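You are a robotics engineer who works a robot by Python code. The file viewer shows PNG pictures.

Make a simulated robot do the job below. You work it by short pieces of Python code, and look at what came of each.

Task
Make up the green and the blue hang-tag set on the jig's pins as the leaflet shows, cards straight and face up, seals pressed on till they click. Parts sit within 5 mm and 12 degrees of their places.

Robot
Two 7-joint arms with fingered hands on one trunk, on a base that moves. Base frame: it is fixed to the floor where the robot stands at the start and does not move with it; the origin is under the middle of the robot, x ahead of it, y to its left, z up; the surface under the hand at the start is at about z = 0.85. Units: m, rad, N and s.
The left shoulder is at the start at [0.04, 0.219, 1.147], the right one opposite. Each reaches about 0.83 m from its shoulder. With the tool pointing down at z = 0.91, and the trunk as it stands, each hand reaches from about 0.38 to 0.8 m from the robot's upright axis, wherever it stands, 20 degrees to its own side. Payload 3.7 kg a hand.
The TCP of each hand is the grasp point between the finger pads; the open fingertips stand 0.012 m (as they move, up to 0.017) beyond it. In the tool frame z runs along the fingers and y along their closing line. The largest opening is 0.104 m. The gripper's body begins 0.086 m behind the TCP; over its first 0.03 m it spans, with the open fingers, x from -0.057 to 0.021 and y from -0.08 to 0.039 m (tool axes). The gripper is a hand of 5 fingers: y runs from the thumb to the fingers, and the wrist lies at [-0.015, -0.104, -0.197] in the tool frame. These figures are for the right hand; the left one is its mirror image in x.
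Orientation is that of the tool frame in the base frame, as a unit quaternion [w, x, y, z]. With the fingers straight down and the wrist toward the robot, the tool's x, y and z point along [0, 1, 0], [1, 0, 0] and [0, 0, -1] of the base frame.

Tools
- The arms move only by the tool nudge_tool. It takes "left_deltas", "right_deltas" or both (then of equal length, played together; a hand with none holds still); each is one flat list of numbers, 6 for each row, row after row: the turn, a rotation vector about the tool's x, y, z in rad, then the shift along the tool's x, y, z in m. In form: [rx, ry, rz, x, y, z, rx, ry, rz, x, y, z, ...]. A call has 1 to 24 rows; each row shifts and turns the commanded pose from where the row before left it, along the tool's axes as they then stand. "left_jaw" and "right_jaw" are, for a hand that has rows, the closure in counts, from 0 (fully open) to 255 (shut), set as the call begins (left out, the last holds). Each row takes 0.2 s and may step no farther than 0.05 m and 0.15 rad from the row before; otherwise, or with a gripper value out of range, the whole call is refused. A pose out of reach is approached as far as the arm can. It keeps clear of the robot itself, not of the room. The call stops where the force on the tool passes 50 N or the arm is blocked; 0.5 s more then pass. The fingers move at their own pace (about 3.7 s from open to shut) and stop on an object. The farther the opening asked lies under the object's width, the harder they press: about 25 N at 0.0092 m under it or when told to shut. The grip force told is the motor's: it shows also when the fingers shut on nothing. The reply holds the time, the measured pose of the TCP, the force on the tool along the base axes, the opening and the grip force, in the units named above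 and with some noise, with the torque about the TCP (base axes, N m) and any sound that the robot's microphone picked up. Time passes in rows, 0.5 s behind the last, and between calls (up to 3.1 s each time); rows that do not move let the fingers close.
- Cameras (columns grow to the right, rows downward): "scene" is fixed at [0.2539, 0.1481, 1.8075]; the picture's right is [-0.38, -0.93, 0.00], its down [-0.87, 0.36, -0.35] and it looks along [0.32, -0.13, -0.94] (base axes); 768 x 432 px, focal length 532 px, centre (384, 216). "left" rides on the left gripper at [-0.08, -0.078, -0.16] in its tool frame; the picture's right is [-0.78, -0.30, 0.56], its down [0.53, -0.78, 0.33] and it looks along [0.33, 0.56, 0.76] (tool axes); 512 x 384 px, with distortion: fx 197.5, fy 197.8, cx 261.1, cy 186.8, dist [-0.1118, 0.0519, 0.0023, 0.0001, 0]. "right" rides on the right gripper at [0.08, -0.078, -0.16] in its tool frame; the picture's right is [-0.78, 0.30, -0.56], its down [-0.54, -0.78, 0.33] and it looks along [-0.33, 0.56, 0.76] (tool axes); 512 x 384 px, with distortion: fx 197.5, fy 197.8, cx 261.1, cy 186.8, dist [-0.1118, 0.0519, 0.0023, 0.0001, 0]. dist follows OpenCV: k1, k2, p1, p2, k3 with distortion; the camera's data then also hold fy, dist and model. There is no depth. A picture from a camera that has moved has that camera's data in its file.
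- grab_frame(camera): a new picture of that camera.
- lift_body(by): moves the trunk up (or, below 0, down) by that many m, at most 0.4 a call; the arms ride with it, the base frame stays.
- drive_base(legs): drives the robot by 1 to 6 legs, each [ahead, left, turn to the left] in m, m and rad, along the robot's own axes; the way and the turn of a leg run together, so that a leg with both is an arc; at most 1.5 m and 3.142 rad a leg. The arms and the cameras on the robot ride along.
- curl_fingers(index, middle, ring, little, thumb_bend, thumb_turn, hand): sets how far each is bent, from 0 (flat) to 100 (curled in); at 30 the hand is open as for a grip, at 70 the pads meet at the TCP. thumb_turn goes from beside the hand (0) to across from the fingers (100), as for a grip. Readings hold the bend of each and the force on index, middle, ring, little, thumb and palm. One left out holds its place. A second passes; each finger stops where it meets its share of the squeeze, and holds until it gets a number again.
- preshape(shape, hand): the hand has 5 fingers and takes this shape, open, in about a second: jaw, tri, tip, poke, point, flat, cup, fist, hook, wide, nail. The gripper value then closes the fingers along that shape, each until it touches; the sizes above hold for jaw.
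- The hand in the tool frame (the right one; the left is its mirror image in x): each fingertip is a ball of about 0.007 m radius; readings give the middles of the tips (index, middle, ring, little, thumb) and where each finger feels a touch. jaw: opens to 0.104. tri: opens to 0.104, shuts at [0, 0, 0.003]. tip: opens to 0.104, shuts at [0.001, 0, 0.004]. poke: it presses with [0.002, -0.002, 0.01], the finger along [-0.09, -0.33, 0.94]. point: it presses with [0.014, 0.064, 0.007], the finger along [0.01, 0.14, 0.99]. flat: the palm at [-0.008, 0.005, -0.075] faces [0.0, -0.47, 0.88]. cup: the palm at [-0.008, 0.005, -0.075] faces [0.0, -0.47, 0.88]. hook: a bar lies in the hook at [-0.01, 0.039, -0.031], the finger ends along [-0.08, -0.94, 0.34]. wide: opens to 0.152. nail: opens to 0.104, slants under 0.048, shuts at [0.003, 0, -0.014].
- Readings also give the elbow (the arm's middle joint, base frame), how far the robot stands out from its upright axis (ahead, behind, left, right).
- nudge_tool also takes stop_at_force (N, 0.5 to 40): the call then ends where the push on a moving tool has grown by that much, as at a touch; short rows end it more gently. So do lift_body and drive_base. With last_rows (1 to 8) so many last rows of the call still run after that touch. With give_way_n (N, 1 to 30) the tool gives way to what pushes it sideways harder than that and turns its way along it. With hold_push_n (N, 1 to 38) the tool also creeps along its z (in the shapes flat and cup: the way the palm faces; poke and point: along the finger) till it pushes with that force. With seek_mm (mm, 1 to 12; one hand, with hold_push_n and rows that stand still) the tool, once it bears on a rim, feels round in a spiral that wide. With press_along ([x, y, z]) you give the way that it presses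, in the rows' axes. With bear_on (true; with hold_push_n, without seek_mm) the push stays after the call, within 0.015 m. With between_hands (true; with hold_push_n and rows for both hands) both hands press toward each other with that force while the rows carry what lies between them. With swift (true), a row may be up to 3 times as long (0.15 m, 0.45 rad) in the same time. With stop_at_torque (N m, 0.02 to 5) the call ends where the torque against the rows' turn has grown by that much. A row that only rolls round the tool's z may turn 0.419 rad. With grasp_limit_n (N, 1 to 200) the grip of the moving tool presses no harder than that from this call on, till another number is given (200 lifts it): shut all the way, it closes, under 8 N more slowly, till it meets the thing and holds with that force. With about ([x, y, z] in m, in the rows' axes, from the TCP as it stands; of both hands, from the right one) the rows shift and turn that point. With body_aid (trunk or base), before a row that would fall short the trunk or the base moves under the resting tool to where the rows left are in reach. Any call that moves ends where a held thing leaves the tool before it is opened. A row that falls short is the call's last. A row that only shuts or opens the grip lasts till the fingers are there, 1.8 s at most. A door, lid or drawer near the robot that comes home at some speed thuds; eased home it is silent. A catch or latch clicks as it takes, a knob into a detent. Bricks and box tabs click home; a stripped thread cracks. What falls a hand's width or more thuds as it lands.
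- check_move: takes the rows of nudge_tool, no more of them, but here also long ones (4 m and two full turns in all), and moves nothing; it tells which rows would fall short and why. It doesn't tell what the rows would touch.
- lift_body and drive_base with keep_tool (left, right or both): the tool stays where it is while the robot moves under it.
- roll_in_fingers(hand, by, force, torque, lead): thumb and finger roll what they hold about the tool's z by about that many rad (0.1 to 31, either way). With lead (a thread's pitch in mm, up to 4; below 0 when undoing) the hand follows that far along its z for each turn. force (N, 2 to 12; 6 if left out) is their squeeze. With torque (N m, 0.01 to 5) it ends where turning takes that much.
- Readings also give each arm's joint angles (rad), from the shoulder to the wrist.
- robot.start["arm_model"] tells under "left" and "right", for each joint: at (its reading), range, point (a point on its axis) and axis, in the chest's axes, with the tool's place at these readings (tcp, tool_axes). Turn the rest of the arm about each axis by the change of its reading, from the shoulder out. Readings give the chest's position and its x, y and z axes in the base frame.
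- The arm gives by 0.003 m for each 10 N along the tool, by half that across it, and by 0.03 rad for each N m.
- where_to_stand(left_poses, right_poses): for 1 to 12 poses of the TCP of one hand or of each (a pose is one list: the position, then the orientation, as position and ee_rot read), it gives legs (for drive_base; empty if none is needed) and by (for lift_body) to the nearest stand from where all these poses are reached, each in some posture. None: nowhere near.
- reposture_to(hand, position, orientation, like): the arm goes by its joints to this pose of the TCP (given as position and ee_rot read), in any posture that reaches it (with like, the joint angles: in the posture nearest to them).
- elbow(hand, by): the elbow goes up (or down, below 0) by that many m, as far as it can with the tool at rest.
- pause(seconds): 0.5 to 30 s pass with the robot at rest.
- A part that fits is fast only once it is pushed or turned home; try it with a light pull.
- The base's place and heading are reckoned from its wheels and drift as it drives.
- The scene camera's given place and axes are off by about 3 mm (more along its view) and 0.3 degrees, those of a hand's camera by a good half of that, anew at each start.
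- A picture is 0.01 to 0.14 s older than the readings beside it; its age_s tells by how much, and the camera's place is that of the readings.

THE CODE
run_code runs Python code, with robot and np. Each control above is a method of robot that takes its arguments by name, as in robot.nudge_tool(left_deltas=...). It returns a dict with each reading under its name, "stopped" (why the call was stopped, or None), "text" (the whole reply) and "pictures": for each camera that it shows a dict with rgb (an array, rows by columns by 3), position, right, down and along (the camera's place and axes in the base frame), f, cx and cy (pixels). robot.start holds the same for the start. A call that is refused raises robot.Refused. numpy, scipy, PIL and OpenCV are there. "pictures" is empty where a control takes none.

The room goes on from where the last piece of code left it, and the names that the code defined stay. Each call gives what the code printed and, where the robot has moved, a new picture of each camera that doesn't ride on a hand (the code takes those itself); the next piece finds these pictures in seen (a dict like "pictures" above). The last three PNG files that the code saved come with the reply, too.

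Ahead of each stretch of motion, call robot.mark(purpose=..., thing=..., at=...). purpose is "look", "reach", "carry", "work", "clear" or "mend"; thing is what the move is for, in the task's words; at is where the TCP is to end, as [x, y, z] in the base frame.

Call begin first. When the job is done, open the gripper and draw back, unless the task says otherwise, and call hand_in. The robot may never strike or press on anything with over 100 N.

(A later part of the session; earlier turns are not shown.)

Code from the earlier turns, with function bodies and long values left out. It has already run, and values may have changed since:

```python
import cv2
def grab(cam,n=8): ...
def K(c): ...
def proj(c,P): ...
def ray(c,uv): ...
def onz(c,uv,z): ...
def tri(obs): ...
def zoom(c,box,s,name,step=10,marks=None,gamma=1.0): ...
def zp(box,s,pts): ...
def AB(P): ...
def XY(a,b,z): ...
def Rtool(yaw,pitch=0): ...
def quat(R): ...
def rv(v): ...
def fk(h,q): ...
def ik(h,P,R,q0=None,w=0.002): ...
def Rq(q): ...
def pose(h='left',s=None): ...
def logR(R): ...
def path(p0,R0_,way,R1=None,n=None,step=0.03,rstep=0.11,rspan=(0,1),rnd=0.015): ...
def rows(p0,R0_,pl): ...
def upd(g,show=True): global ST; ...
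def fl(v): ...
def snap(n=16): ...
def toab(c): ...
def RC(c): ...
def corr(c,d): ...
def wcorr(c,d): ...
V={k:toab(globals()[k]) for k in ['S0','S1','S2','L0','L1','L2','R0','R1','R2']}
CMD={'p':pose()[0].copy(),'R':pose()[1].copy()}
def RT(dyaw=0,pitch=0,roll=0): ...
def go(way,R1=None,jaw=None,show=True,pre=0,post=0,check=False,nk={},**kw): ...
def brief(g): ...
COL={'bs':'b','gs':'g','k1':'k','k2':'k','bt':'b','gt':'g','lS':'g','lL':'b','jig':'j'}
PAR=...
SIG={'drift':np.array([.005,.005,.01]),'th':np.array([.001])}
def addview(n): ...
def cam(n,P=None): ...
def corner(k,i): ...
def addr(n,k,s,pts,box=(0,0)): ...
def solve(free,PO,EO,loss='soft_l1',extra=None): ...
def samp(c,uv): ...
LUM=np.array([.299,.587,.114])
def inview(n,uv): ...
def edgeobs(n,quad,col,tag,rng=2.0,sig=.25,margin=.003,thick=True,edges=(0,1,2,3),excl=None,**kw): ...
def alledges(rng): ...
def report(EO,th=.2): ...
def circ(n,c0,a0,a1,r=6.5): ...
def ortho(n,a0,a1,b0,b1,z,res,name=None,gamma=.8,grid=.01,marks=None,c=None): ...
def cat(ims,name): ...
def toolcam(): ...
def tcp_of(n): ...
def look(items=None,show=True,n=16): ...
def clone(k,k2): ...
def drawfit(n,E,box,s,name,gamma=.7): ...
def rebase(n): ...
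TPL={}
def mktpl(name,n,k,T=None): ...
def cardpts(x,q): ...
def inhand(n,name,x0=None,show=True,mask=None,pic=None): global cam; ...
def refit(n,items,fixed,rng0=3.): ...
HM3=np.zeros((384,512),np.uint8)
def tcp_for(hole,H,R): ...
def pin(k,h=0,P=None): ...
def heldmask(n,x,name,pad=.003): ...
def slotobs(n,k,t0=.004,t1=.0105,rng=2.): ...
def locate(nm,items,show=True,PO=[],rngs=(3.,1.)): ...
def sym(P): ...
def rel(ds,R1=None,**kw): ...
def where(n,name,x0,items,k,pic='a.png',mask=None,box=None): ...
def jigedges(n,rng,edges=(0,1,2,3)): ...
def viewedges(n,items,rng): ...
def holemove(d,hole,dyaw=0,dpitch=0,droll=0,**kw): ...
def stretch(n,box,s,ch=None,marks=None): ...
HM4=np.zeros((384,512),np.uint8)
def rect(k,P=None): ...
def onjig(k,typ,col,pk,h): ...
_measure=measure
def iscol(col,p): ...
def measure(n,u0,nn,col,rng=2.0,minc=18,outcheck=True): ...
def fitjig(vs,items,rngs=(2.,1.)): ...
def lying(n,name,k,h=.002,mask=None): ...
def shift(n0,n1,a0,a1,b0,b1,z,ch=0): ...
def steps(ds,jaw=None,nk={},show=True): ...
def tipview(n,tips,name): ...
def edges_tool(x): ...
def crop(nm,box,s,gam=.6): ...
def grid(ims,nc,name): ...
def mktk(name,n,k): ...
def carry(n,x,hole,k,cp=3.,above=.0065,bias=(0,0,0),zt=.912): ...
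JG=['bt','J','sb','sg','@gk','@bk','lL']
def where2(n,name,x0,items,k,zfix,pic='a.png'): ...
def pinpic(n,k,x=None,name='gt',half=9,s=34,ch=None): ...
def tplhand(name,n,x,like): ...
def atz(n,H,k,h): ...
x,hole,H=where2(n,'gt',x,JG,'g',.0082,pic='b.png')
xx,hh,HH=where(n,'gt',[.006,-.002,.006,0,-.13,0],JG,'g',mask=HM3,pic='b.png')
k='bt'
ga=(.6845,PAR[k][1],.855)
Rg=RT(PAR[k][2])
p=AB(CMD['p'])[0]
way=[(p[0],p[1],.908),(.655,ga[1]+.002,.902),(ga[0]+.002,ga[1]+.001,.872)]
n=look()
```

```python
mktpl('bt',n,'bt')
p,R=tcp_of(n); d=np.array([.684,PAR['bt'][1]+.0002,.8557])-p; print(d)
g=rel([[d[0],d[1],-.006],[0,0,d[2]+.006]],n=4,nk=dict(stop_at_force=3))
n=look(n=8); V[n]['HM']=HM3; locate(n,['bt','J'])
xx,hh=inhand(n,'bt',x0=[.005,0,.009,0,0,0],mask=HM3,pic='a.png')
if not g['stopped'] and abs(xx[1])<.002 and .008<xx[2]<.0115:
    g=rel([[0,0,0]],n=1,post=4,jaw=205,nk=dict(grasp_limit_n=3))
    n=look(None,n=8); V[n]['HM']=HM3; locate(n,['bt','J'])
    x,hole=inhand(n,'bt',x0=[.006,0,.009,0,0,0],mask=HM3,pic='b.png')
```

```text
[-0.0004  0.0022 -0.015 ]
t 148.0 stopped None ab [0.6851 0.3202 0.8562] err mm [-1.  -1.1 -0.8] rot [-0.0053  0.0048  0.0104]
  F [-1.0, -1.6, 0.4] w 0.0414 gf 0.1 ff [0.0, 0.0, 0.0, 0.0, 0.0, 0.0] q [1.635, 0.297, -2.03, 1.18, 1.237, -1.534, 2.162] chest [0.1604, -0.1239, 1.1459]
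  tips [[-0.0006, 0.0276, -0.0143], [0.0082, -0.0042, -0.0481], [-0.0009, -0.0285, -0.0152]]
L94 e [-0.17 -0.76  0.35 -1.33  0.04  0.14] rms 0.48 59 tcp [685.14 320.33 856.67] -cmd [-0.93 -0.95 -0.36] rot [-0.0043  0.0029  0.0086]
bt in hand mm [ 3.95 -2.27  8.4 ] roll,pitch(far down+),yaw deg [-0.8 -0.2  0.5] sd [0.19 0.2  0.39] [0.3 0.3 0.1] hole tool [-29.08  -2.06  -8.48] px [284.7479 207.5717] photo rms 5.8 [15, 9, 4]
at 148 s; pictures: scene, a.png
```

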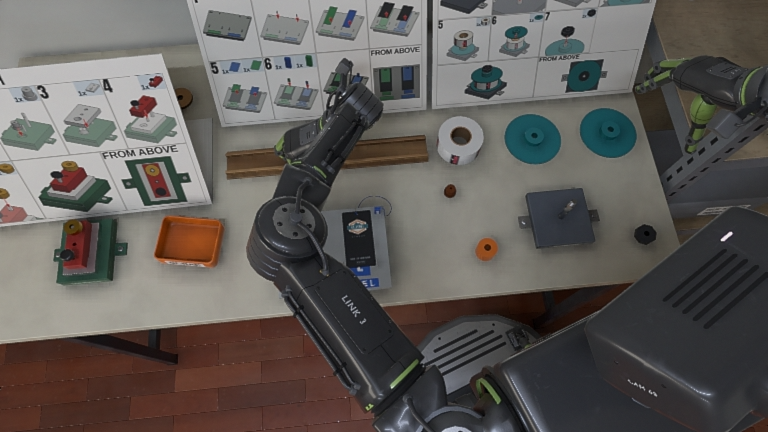

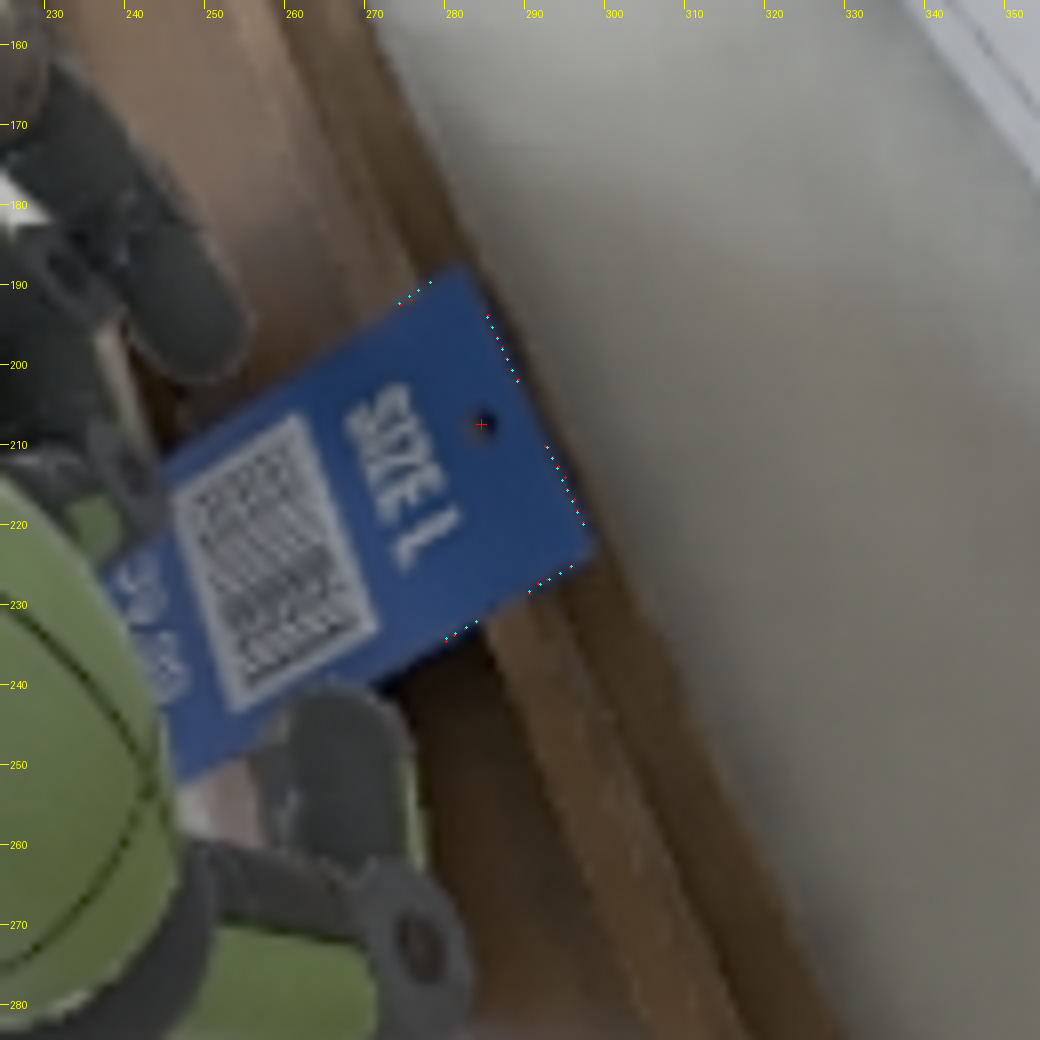

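```python
g=rel([[-.0007,-.0009,-.0011]],n=1,post=4,jaw=205,nk=dict(grasp_limit_n=3))
n=look(None,n=12); V[n]['HM']=HM3; locate(n,['bt','J'])
x,hole=inhand(n,'bt',x0=[.005,-.001,.009,0,0,0],mask=HM3,pic='b.png'); nrail=n; xrail=x
```

```text
t 149.3 stopped None ab [0.6851 0.3185 0.8555] err mm [-0.3 -1.9 -0.4] rot [-0.0053  0.0048  0.0104]
  F [0.6, 0.2, 2.9] w 0.0314 gf 3.1 ff [3.8, 0.1, 0.1, 0.0, 3.8, 0.0] q [1.634, 0.297, -2.028, 1.182, 1.237, -1.534, 2.164] chest [0.1602, -0.124, 1.1459]
  tips [[-0.0025, 0.0209, -0.0142], [0.0077, -0.0036, -0.053], [-0.0012, -0.0249, -0.0146]]
  >> left_mean force: [0.13, 0.13, 0.95]
  >> left_touch: [[-0.0006, 0.0165, -0.0085], -, -, -, [-0.0028, -0.0212, -0.009]]
  >> right_mean force: [-0.32, 0.01, 0.15]
L95 e [-0.06 -1.25  0.23 -1.72 -0.13 -0.07] rms 0.54 66 tcp [684.48 320.44 856.02] -cmd [-0.89  0.06  0.08] rot [-0.007   0.0035  0.0088]
bt in hand mm [ 4.56 -2.54  9.95] roll,pitch(far down+),yaw deg [-1.3  0.  -0.2] sd [0.19 0.2  0.38] [0.4 0.3 0.2] hole tool [-29.69  -2.62  -9.93] px [284.7846 207.3359] photo rms 5.7 [20, 6, 4]
at 149 s; pictures: scene, b.png
```

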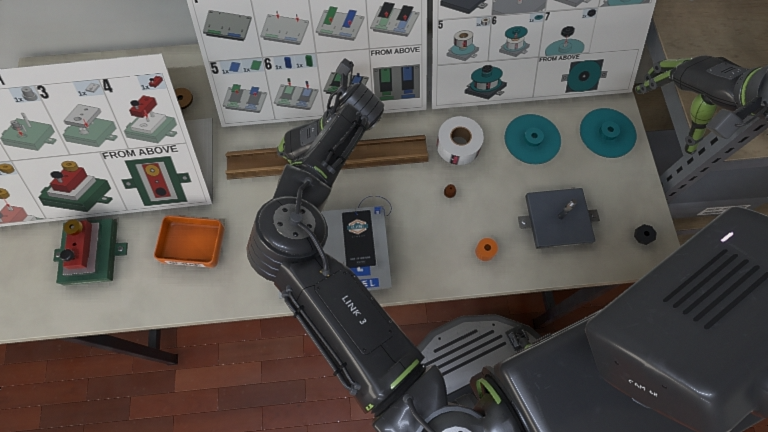

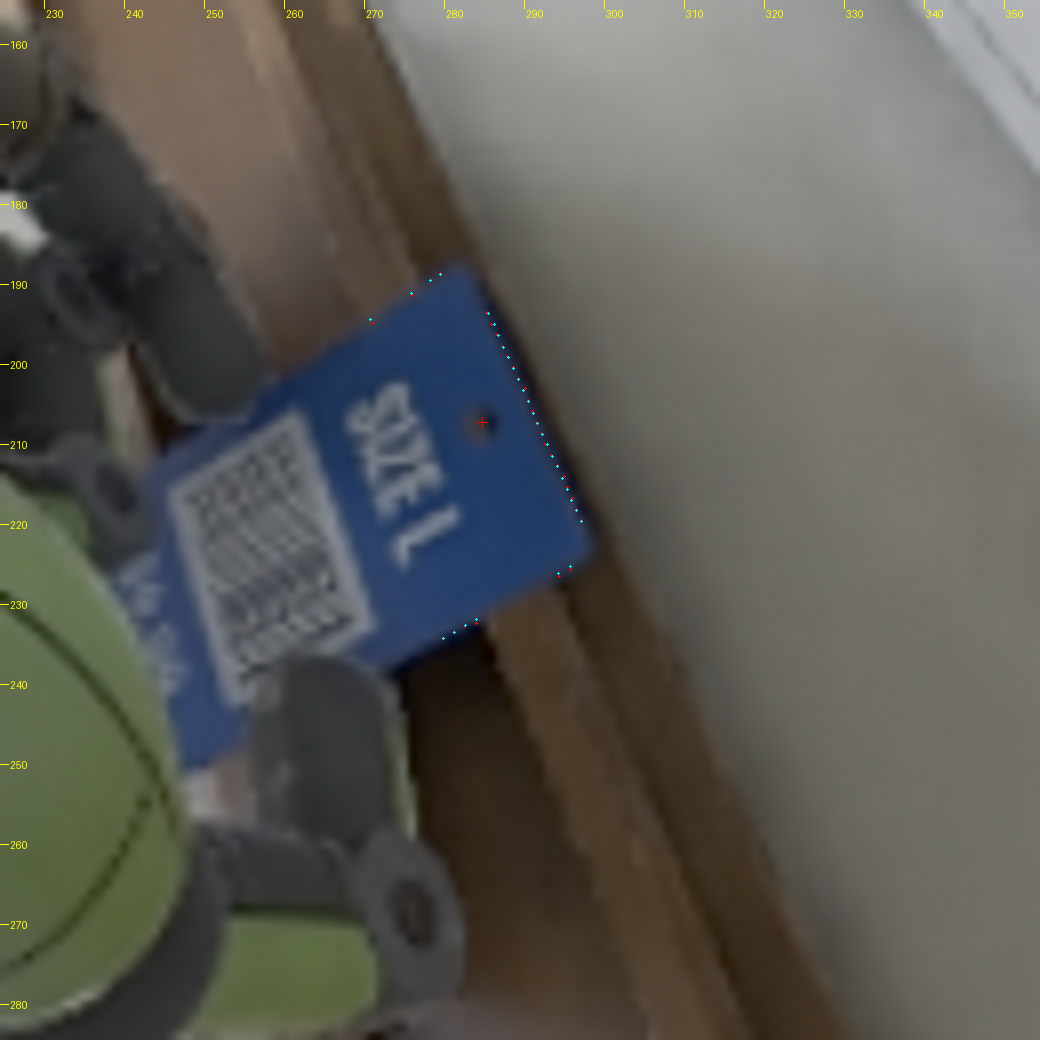

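```python
def holez(hole,z):
    c=toolcam()['position']; return c+(hole-c)*(z-c[2])/(hole[2]-c[2])
robot.mark(purpose='carry',thing='blue ticket',at=fl(XY(pin('b')[0]-.030,pin('b')[1],.877)))
g=steps([[0,0,z*1e-3] for z in (.5,.8,1.2,2.5,4,3,2)])
n=look(None,n=8)
x,hole=inhand(n,'bt',x0=x,mask=HM3,pic='b.png')
heldmask(n,x,'bt'); locate(n,['J','@bk','sb'])
if not g['stopped'] and x[2]>.007 and abs(x[4])<.1:
    g=carry(n,x,holez(hole,-.0089),'b',cp=7.5,zt=.908,bias=(0,-.001,-.001))
    n=look(n=12)
    zoom(V[n],(0,0,512,384),2.5,'c.png',step=50)
    JB=['J','sb','sg','@gk','@bk','@gt']
    if not g['stopped']:
        x,hole,H=where(n,'bt',x,JB,'b',mask=HM3); p,R=tcp_of(n); H=p+R@holez(hole,-.0089); print('corrected',np.round((H-pin('b'))*1e3,2))
```

```text
t 151.1 stopped None ab [0.6859 0.3192 0.8702] err mm [ 0.6 -1.2  0.3] rot [-0.0051  0.0068  0.0061]
  F [0.2, 0.7, 0.4] w 0.03 gf 3.2 ff [6.2, 0.1, 0.1, 0.1, 5.4, 0.1] q [1.658, 0.304, -2.014, 1.196, 1.246, -1.559, 2.154] chest [0.1605, -0.124, 1.1459]
  tips [[-0.0017, 0.0204, -0.0142], [0.0077, -0.0036, -0.053], [-0.0007, -0.0234, -0.0147]]
  >> left_touch: [[-0.0007, 0.0181, -0.0089], -, -, -, [-0.0038, -0.0208, -0.0091]]
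bt in hand mm [ 4.05 -2.49  8.96] roll,pitch(far down+),yaw deg [-1.  -1.1 -0.6] sd [0.22 0.24 0.45] [0.4 0.3 0.2] hole tool [-29.17  -2.73  -9.46] px [284.5957 207.8788] photo rms 5.8 [5, 9, 12]
L96 e [ 0.09  0.38 -0.05  1.01 -0.58 -0.15] rms 0.62 84 tcp [685.36 318.27 870.6 ] -cmd [-0.02 -2.12  0.67] rot [-0.0043  0.0037  0.008 ]
[0.5207 0.2382 0.8904] every row is in reach
t 154.0 stopped None ab [0.52   0.2397 0.8872] err mm [-0.7  1.5 -3.2] rot [ 0.0011 -0.0008 -0.0052]
  F [0.0, -0.1, -0.3] w 0.03 gf 3.1 ff [6.4, 0.1, 0.0, 0.0, 5.2, 0.0] q [1.812, 0.431, -2.063, 1.897, 1.468, -1.768, 2.602] chest [0.1601, -0.1256, 1.1459]
  tips [[-0.0017, 0.0204, -0.0142], [0.0077, -0.0036, -0.053], [-0.0007, -0.0234, -0.0147]]
  >> left_touch: [[0.0007, 0.0167, -0.0089], -, -, -, [-0.0042, -0.0199, -0.009]]
bt in hand mm [ 4.47 -2.93  9.8 ] roll,pitch(far down+),yaw deg [-1.6 -1.3 -0.5] sd [0.18 0.2  0.37] [0.3 0.3 0.1] hole tool [-29.59  -3.15 -10.38] px [284.6775 207.7676] photo rms 5.6 [22, 10, 14]
L97 e [ 0.57 -0.06 -0.26 -1.29 -1.16  0.65] rms 0.75 302 tcp [521.08 238.76 888.69] -cmd [ 0.38  0.54 -1.73] rot [ 0.0021 -0.0033 -0.003 ]
hole - pin base mm [ 1.2  -1.04 14.98] card roll,pitch,yaw [-1.7  7.1  0.3] pinch z 17.0
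corrected [ 0.48 -0.3  13.59]
at 154 s; pictures: scene, b.png, c.png, a.png
```

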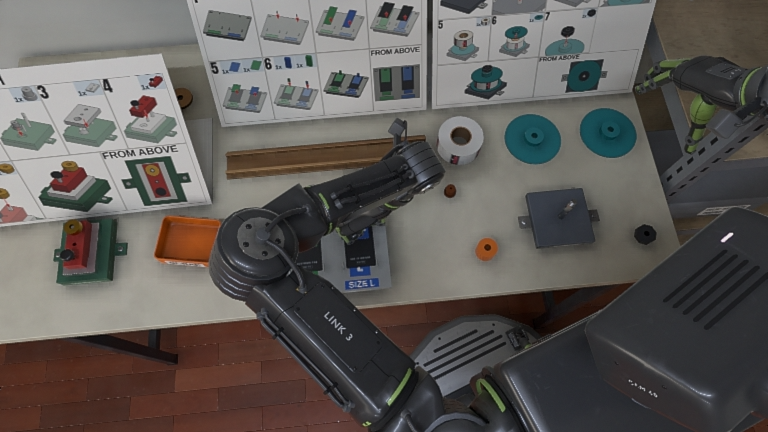

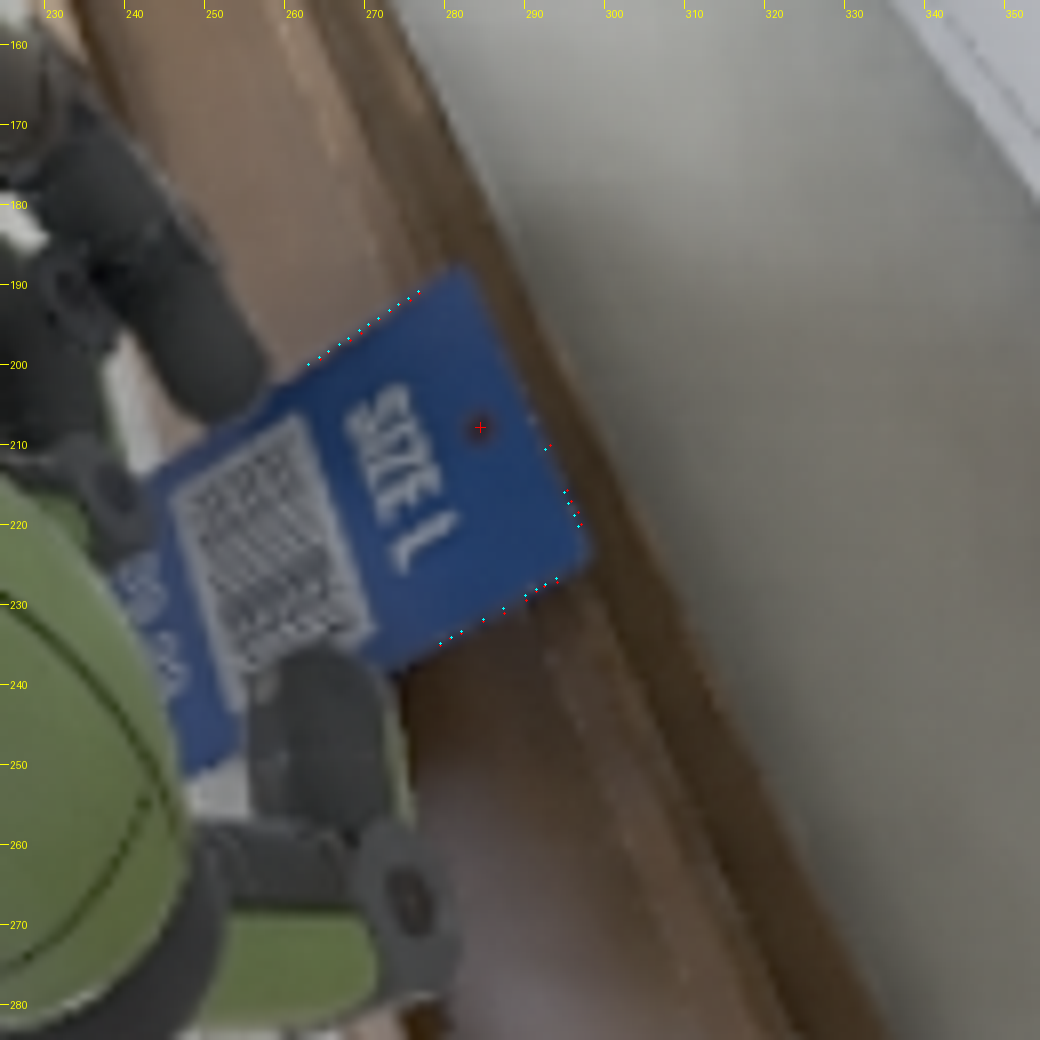

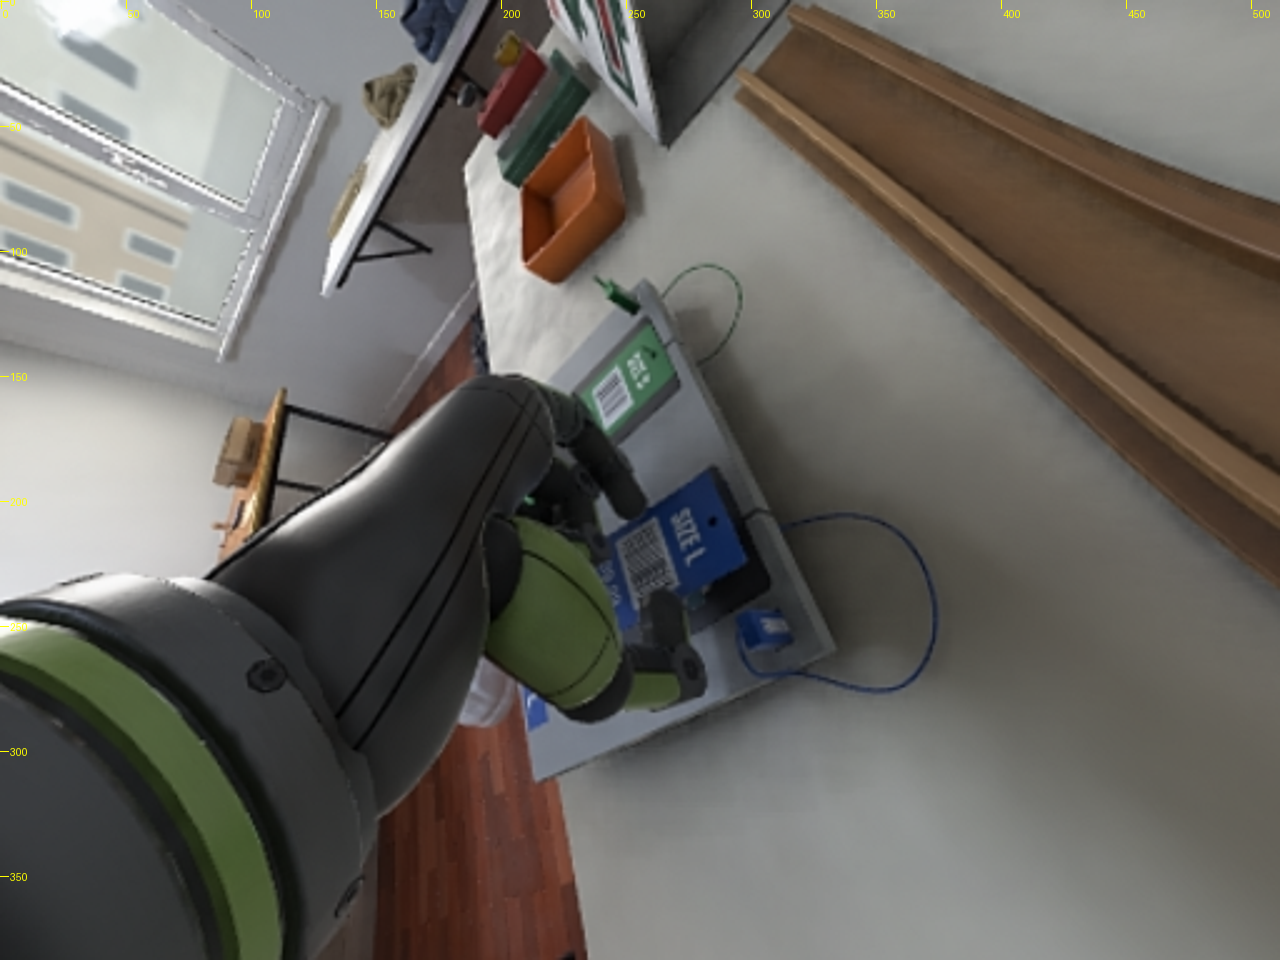

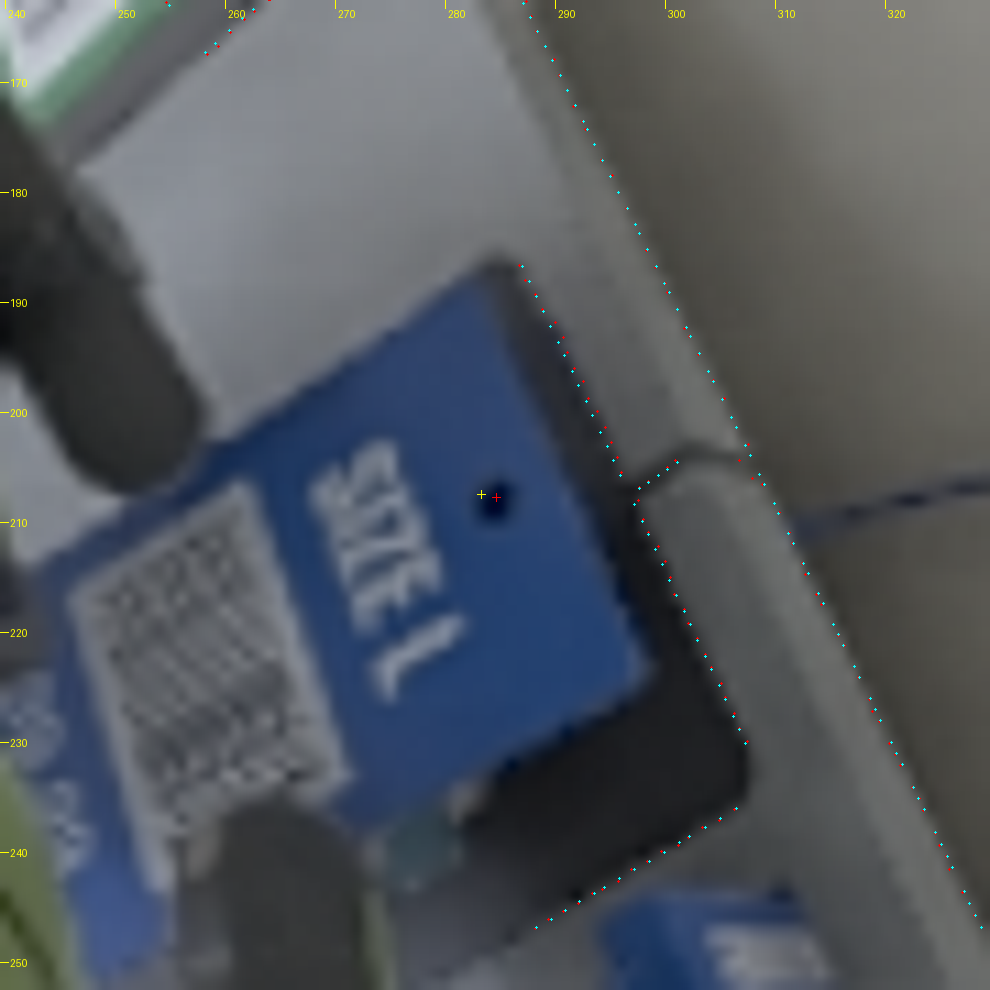

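```python
g=rel([[-.0001,0,-.0082]],n=5,nk=dict(stop_at_force=2.5))
def w3(n,x):
    x,hole,H=where(n,'bt',x,JB,'b',mask=HM3,pic='b.png'); p,R=tcp_of(n); H=p+R@holez(hole,-.0089+.028*(x[4]+np.radians(1.3))); print('corrected',np.round((H-pin('b'))*1e3,2)); return x,hole,H
n=look(n=12); x,hole,H=w3(n,x)
pinpic(n,'b',x,'bt').save('a.png')
```

```text
t 155.3 stopped None ab [0.5196 0.239  0.8803] err mm [-1.   0.7 -1.9] rot [ 0.0028 -0.0011 -0.0011]
  F [-0.3, -0.5, -0.2] w 0.03 gf 2.8 ff [6.5, 0.0, 0.0, 0.1, 5.2, 0.0] q [1.794, 0.428, -2.07, 1.892, 1.454, -1.759, 2.608] chest [0.1601, -0.1256, 1.1464]
  tips [[-0.0017, 0.0204, -0.0142], [0.0077, -0.0036, -0.053], [-0.0007, -0.0234, -0.0147]]
  >> left_touch: [[-0.0004, 0.0164, -0.0093], -, -, -, [-0.0044, -0.0202, -0.0095]]
bt in hand mm [ 4.22 -2.65  9.28] roll,pitch(far down+),yaw deg [-0.9 -1.4 -0.6] sd [0.19 0.2  0.39] [0.3 0.3 0.1] hole tool [-29.33  -2.91  -9.91] px [284.5825 207.8234] photo rms 5.5 [18, 13, 3]
L98 e [ 0.79 -1.76 -0.23  0.94 -1.11  3.04] rms 1.06 297 tcp [521.32 238.51 881.76] -cmd [ 0.71  0.28 -0.46] rot [ 0.0025 -0.002  -0.0048]
hole - pin base mm [ 1.12 -1.    7.59] card roll,pitch,yaw [-1.   7.1  0.3] pinch z 10.0
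corrected [ 0.65 -0.53  6.7 ]
at 155 s; pictures: scene, b.png, a.png
```

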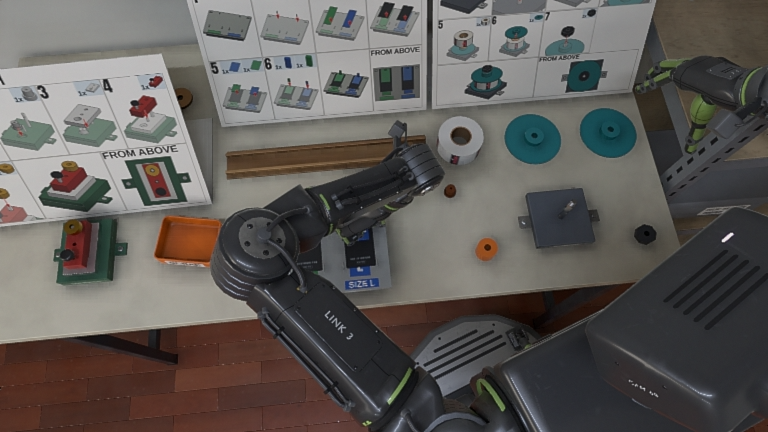

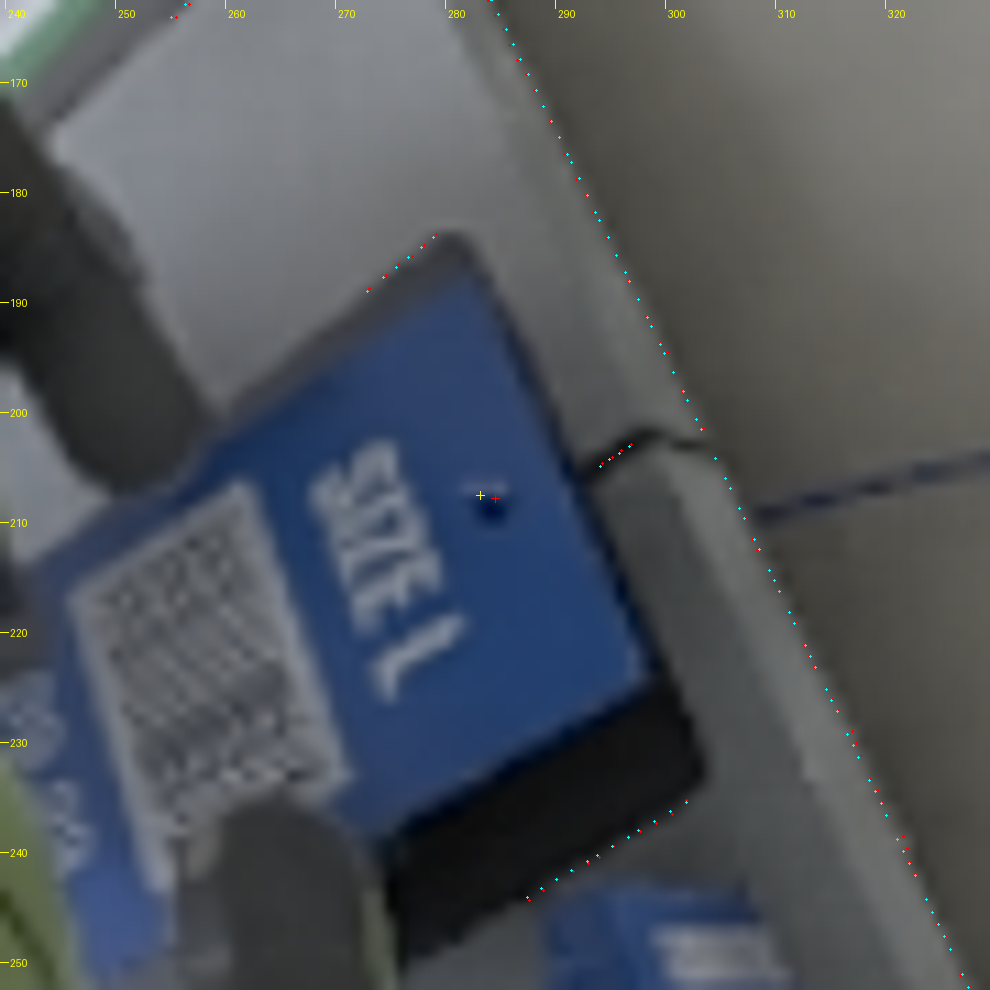

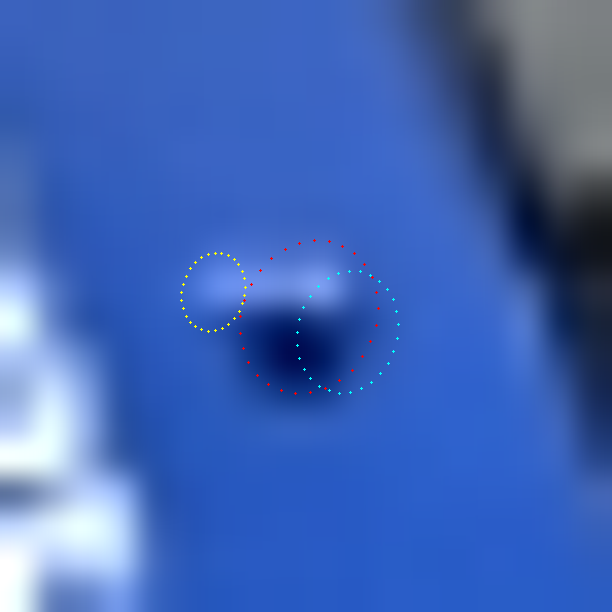

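```python
g=steps([[-.0001,.0002,-.001],[0,0,-.0015],[0,0,-.0012]],nk=dict(stop_at_force=2.5))
JB=['J','sb','sg','@gk','@bk']
n=look(n=12); x,hole,H=w3(n,x)
pinpic(n,'b',x,'bt').save('a.png')
```

```text
t 156.4 stopped None ab [0.5183 0.2383 0.8766] err mm [-2.2 -0.1 -1.9] rot [ 0.0013  0.0012 -0.0032]
  F [-0.8, 0.8, 1.6] w 0.0301 gf 3.3 ff [14.7, 0.0, 0.0, 0.0, 4.8, 0.0] q [1.787, 0.426, -2.073, 1.892, 1.447, -1.756, 2.616] chest [0.16, -0.1256, 1.1464]
  tips [[-0.0017, 0.0204, -0.0142], [0.0077, -0.0036, -0.053], [-0.0006, -0.0244, -0.0153]]
  >> left_touch: [[-0.0006, 0.0162, -0.0088], -, -, -, [-0.0022, -0.0207, -0.0085]]
bt in hand mm [ 3.68 -2.44  8.31] roll,pitch(far down+),yaw deg [ 0.8 -3.  -0.3] sd [0.21 0.22 0.43] [0.4 0.3 0.1] hole tool [-28.77  -2.56  -9.64] px [284.0521 207.8876] photo rms 5.7 [18, 13, 4]
L99 e [-1.01 -0.04 -0.48  0.59 -0.94 -0.6 ] rms 0.69 248 tcp [520.13 238.28 877.89] -cmd [-0.37 -0.14 -0.63] rot [ 0.0014 -0.0008 -0.0027]
hole - pin base mm [-0.66 -0.96  3.5 ] card roll,pitch,yaw [0.7 5.5 0.4] pinch z 6.2
corrected [-0.61 -1.01  3.61]
at 156 s; pictures: scene, b.png, a.png
```

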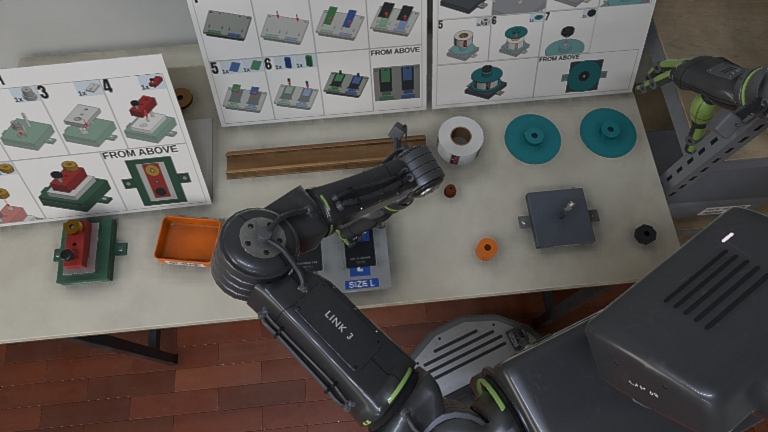

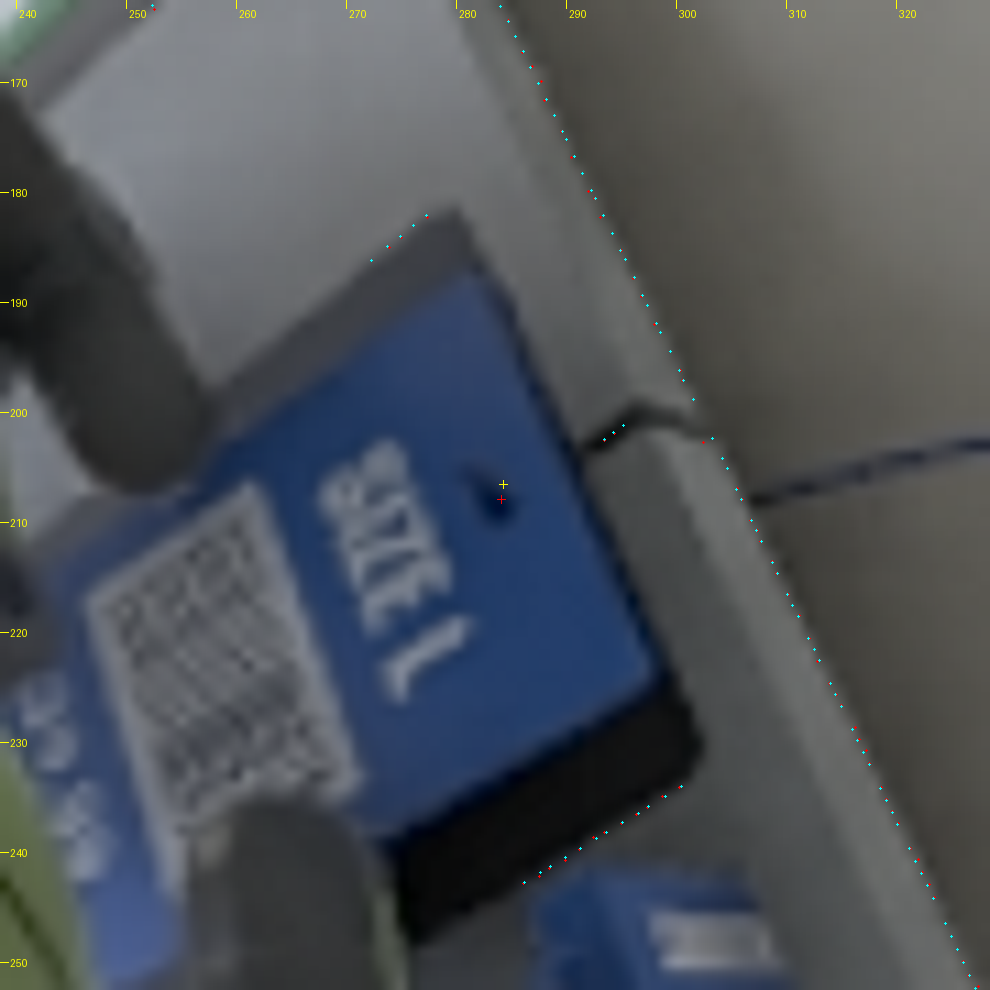

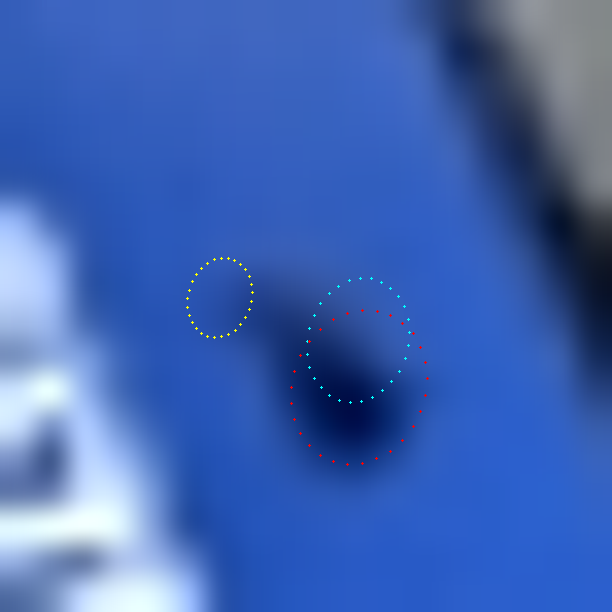

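```python
g=steps([[.0002,.0003,0],[.0002,.0003,0],[.0001,.0003,0]])
n=look(n=12); x,hole,H=w3(n,x)
cat([pinpic('L99','b',None),pinpic(n,'b',x,'bt')],'a.png')
```

```text
t 157.1 stopped None ab [0.5203 0.2384 0.8765] err mm [-0.7 -1.  -2. ] rot [ 0.0008 -0.0008 -0.0012]
  F [-0.4, 0.3, 0.6] w 0.0301 gf 3.1 ff [15.1, 0.0, 0.0, 0.0, 5.4, 0.0] q [1.785, 0.426, -2.073, 1.89, 1.445, -1.754, 2.613] chest [0.1599, -0.1258, 1.1464]
  tips [[-0.0017, 0.0204, -0.0142], [0.0077, -0.0036, -0.053], [-0.0006, -0.0244, -0.0153]]
  >> left_touch: [[-0.0004, 0.0154, -0.0088], -, -, -, [-0.0002, -0.0202, -0.0082]]
bt in hand mm [ 3.9  -2.78  8.99] roll,pitch(far down+),yaw deg [ 0.5 -3.7 -0.5] sd [0.24 0.25 0.48] [0.4 0.3 0.1] hole tool [-28.98  -3.   -10.62] px [283.9104 207.9181] photo rms 5.7 [7, 13, 3]
L100 e [-0.36 -0.71 -0.7  -2.08 -3.79  2.59] rms 0.84 231 tcp [521.34 236.85 878.54] -cmd [ 0.34 -2.47  0.02] rot [ 0.0014 -0.0071 -0.0026]
hole - pin base mm [ 0.86 -2.83  5.27] card roll,pitch,yaw [0.5 4.5 0.2] pinch z 6.8
corrected [ 0.6  -2.56  4.76]
at 157 s; pictures: scene, b.png, a.png
```

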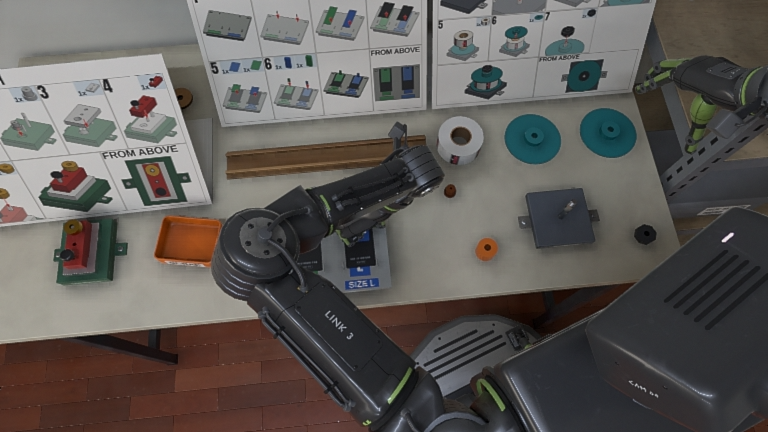

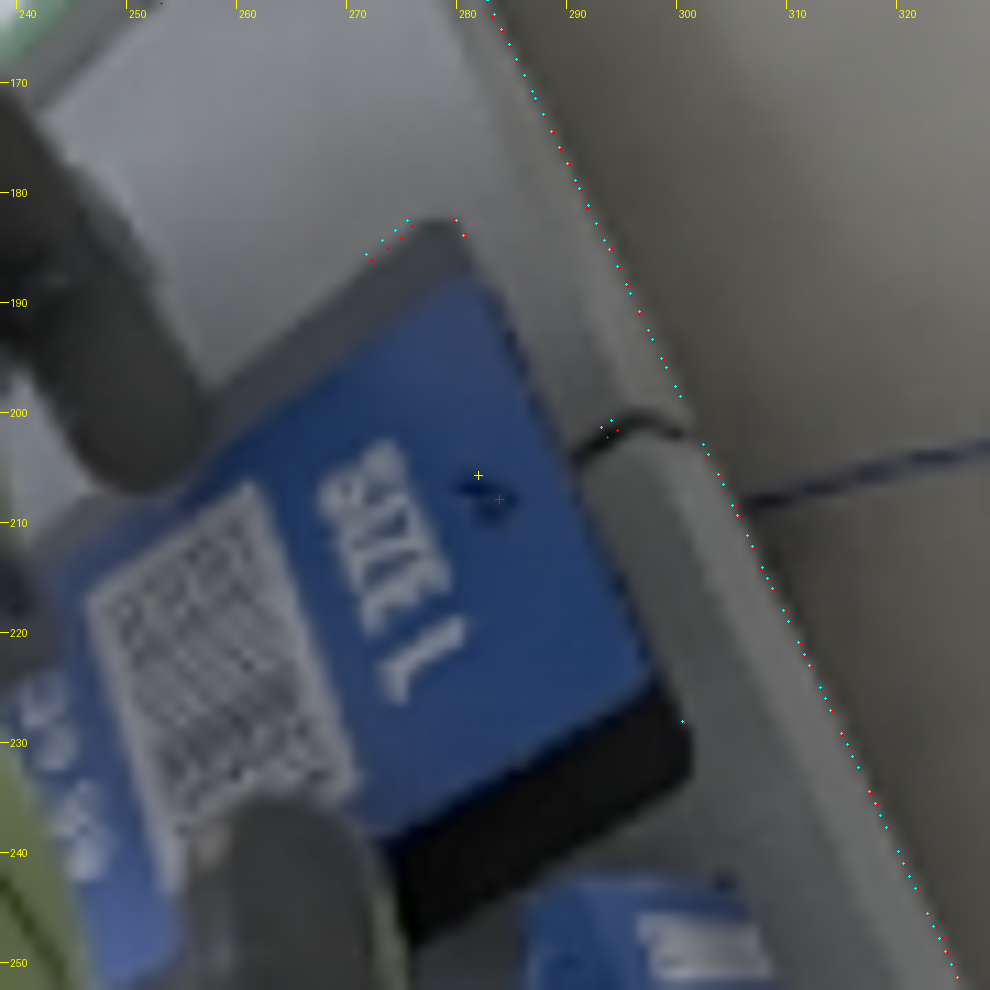

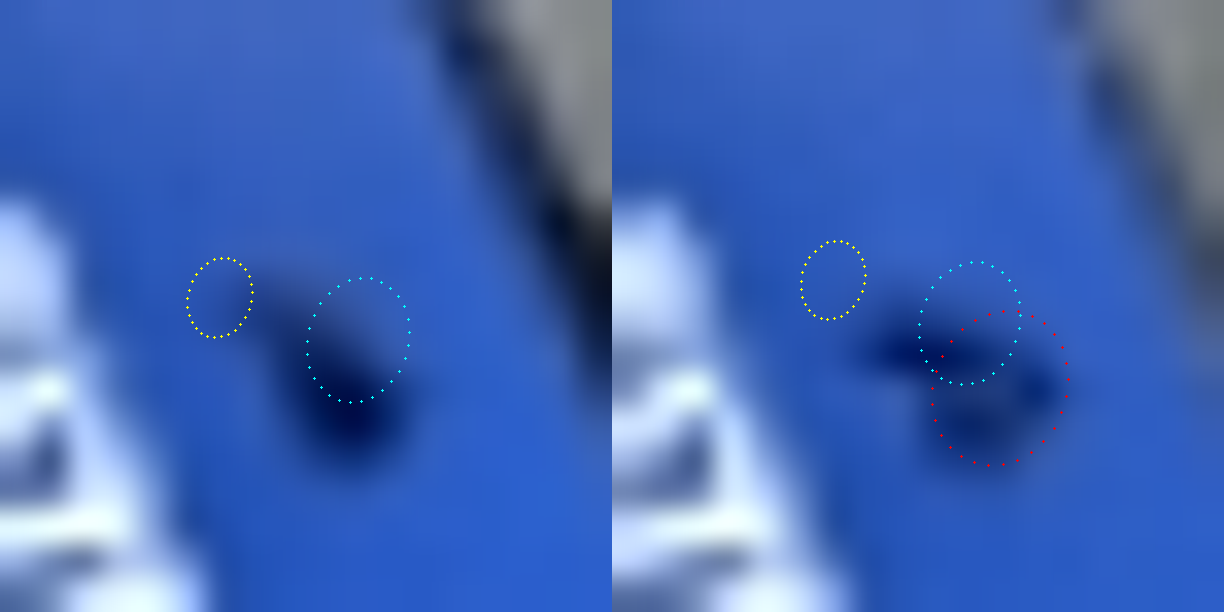

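```python
def measure(n,u0,nn,col,rng=2.0,minc=18,outcheck=True):
    if col=='k' and n=='LH': outcheck=False; minc=7
    if col=='K':
        ts=np.arange(-rng-2.,rng+2.01,.25); pr=samp(V[n],u0[:,None,:]+nn[:,None,:]*ts[None,:,None]); Y=pr@LUM
        G=np.gradient(Y,.25,axis=1); off=np.zeros(len(u0)); ok=np.zeros(len(u0),bool)
        for i in range(len(u0)):
            j=8+np.argmax(G[i,8:-8])
            if j in (8,len(ts)-9) or Y[i,j+6]-Y[i,j-6]<8: continue
            a,b=pr[i,j-6],pr[i,j+8]
            if np.ptp(a)>.3*a.max()+6 or np.ptp(b)>.2*b.max()+5: continue
            w=np.clip(G[i,j-6:j+7]-.25*G[i,j],0,None); off[i]=(w*ts[j-6:j+7]).sum()/w.sum(); ok[i]=True
        return off,ok
    return _measure(n,u0,nn,col,rng,minc,outcheck)
def heldmask(n,x,name,pad=.0018):
    T=TPL[name]; L=T['L']+2*pad; W=T['W']+2*pad
    q=np.array([[L,W,0],[L,0,0],[L,-W,0],[0,-W,0],[-L,-W,0],[-L,W,0],[0,W,0]])/2
    m=np.maximum(HM3,HM4); cv2.fillPoly(m,[np.round(proj(toolcam(),cardpts(x,q))).astype(np.int32)],1); V[n]['HM']=m
def locate(nm,items,show=True,PO=[],rngs=(3.,1.5,1.)):
    SIG['e'+nm]=np.array([.0009]*3+[.002]*3)
    for rng in rngs:
        E=viewedges(nm,items,rng); sd,s=solve(['e'+nm],PO,E)
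    V[nm]['EO']=E
    p,R=tcp_of(nm)
    if show: print(nm,'e',np.round(PAR['e'+nm]*1e3,2),'rms',round(np.sqrt(np.mean(s.fun**2)),2),len(s.fun),'tcp',np.round(p*1e3,2),'-cmd',np.round((p-V[nm]['cmd'][0])*1e3,2),'rot',logR(V[nm]['cmd'][1].T@R))
for nm in ('L97','L98','L99','L100'):
    PAR['e'+nm]=np.zeros(6); xx,hh,HH=w3(nm,x); print('   at 4.6',np.round(atz(nm,HH,'b',.0046)*1e3,2))
drawfit(n,V[n]['EO'],(205,90,345,320),5,'c.png')
cat([pinpic('L99','b',None),pinpic(n,'b',xx,'bt')],'a.png')
```

```text
bt in hand mm [ 4.5  -2.96  9.84] roll,pitch(far down+),yaw deg [-1.6 -1.4 -0.5] sd [0.18 0.2  0.37] [0.3 0.3 0.1] hole tool [-29.62  -3.18 -10.44] px [284.6792 207.7679] photo rms 5.6 [22, 11, 14]
L97 e [ 0.48 -0.23 -0.31 -0.43 -1.35  1.26] rms 0.78 292 tcp [521.11 238.73 888.77] -cmd [ 0.4   0.51 -1.65] rot [ 0.0027 -0.0036 -0.0039]
hole - pin base mm [ 1.26 -1.07 15.13] card roll,pitch,yaw [-1.7  7.1  0.4] pinch z 17.1
corrected [ 0.51 -0.32 13.71]
   at 4.6 [-4.24  4.51  4.6 ]
bt in hand mm [ 4.22 -2.66  9.28] roll,pitch(far down+),yaw deg [-0.9 -1.4 -0.6] sd [0.19 0.2  0.39] [0.3 0.3 0.1] hole tool [-29.33  -2.91  -9.91] px [284.5821 207.8236] photo rms 5.5 [18, 13, 3]
L98 e [ 0.28 -2.26 -0.57  3.65 -3.09  4.9 ] rms 0.97 298 tcp [521.47 238.27 882.11] -cmd [ 0.86  0.05 -0.11] rot [ 0.0051 -0.0038 -0.0071]
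hole - pin base mm [ 1.27 -1.14  8.  ] card roll,pitch,yaw [-1.1  7.   0.5] pinch z 10.4
corrected [ 0.8  -0.68  7.11]
   at 4.6 [-0.52  0.65  4.6 ]
bt in hand mm [ 3.68 -2.44  8.31] roll,pitch(far down+),yaw deg [ 0.8 -3.  -0.3] sd [0.21 0.22 0.43] [0.4 0.3 0.1] hole tool [-28.77  -2.56  -9.64] px [284.0523 207.8882] photo rms 5.7 [18, 13, 4]
L99 e [-1.29 -0.13 -0.57  1.09 -1.97  0.05] rms 0.7 285 tcp [520.15 238.23 878.02] -cmd [-0.36 -0.19 -0.51] rot [ 0.0021 -0.0018 -0.0031]
hole - pin base mm [-0.65 -0.98  3.65] card roll,pitch,yaw [0.7 5.5 0.4] pinch z 6.3
corrected [-0.6  -1.04  3.76]
   at 4.6 [-0.15 -1.49  4.6 ]
bt in hand mm [ 3.91 -2.78  8.99] roll,pitch(far down+),yaw deg [ 0.5 -3.7 -0.5] sd [0.24 0.25 0.48] [0.4 0.3 0.1] hole tool [-28.98  -3.   -10.62] px [283.9104 207.9179] photo rms 5.7 [7, 13, 3]
L100 e [-1.36 -1.48 -1.16  0.63 -7.55  3.59] rms 0.89 273 tcp [521.58 236.83 879.17] -cmd [ 0.57 -2.5   0.65] rot [ 0.0051 -0.0098 -0.0036]
hole - pin base mm [ 1.08 -2.79  6.  ] card roll,pitch,yaw [0.3 4.4 0.3] pinch z 7.5
corrected [ 0.82 -2.52  5.49]
   at 4.6 [ 0.36 -2.05  4.6 ]
at 157 s; pictures: b.png, c.png, a.png
```

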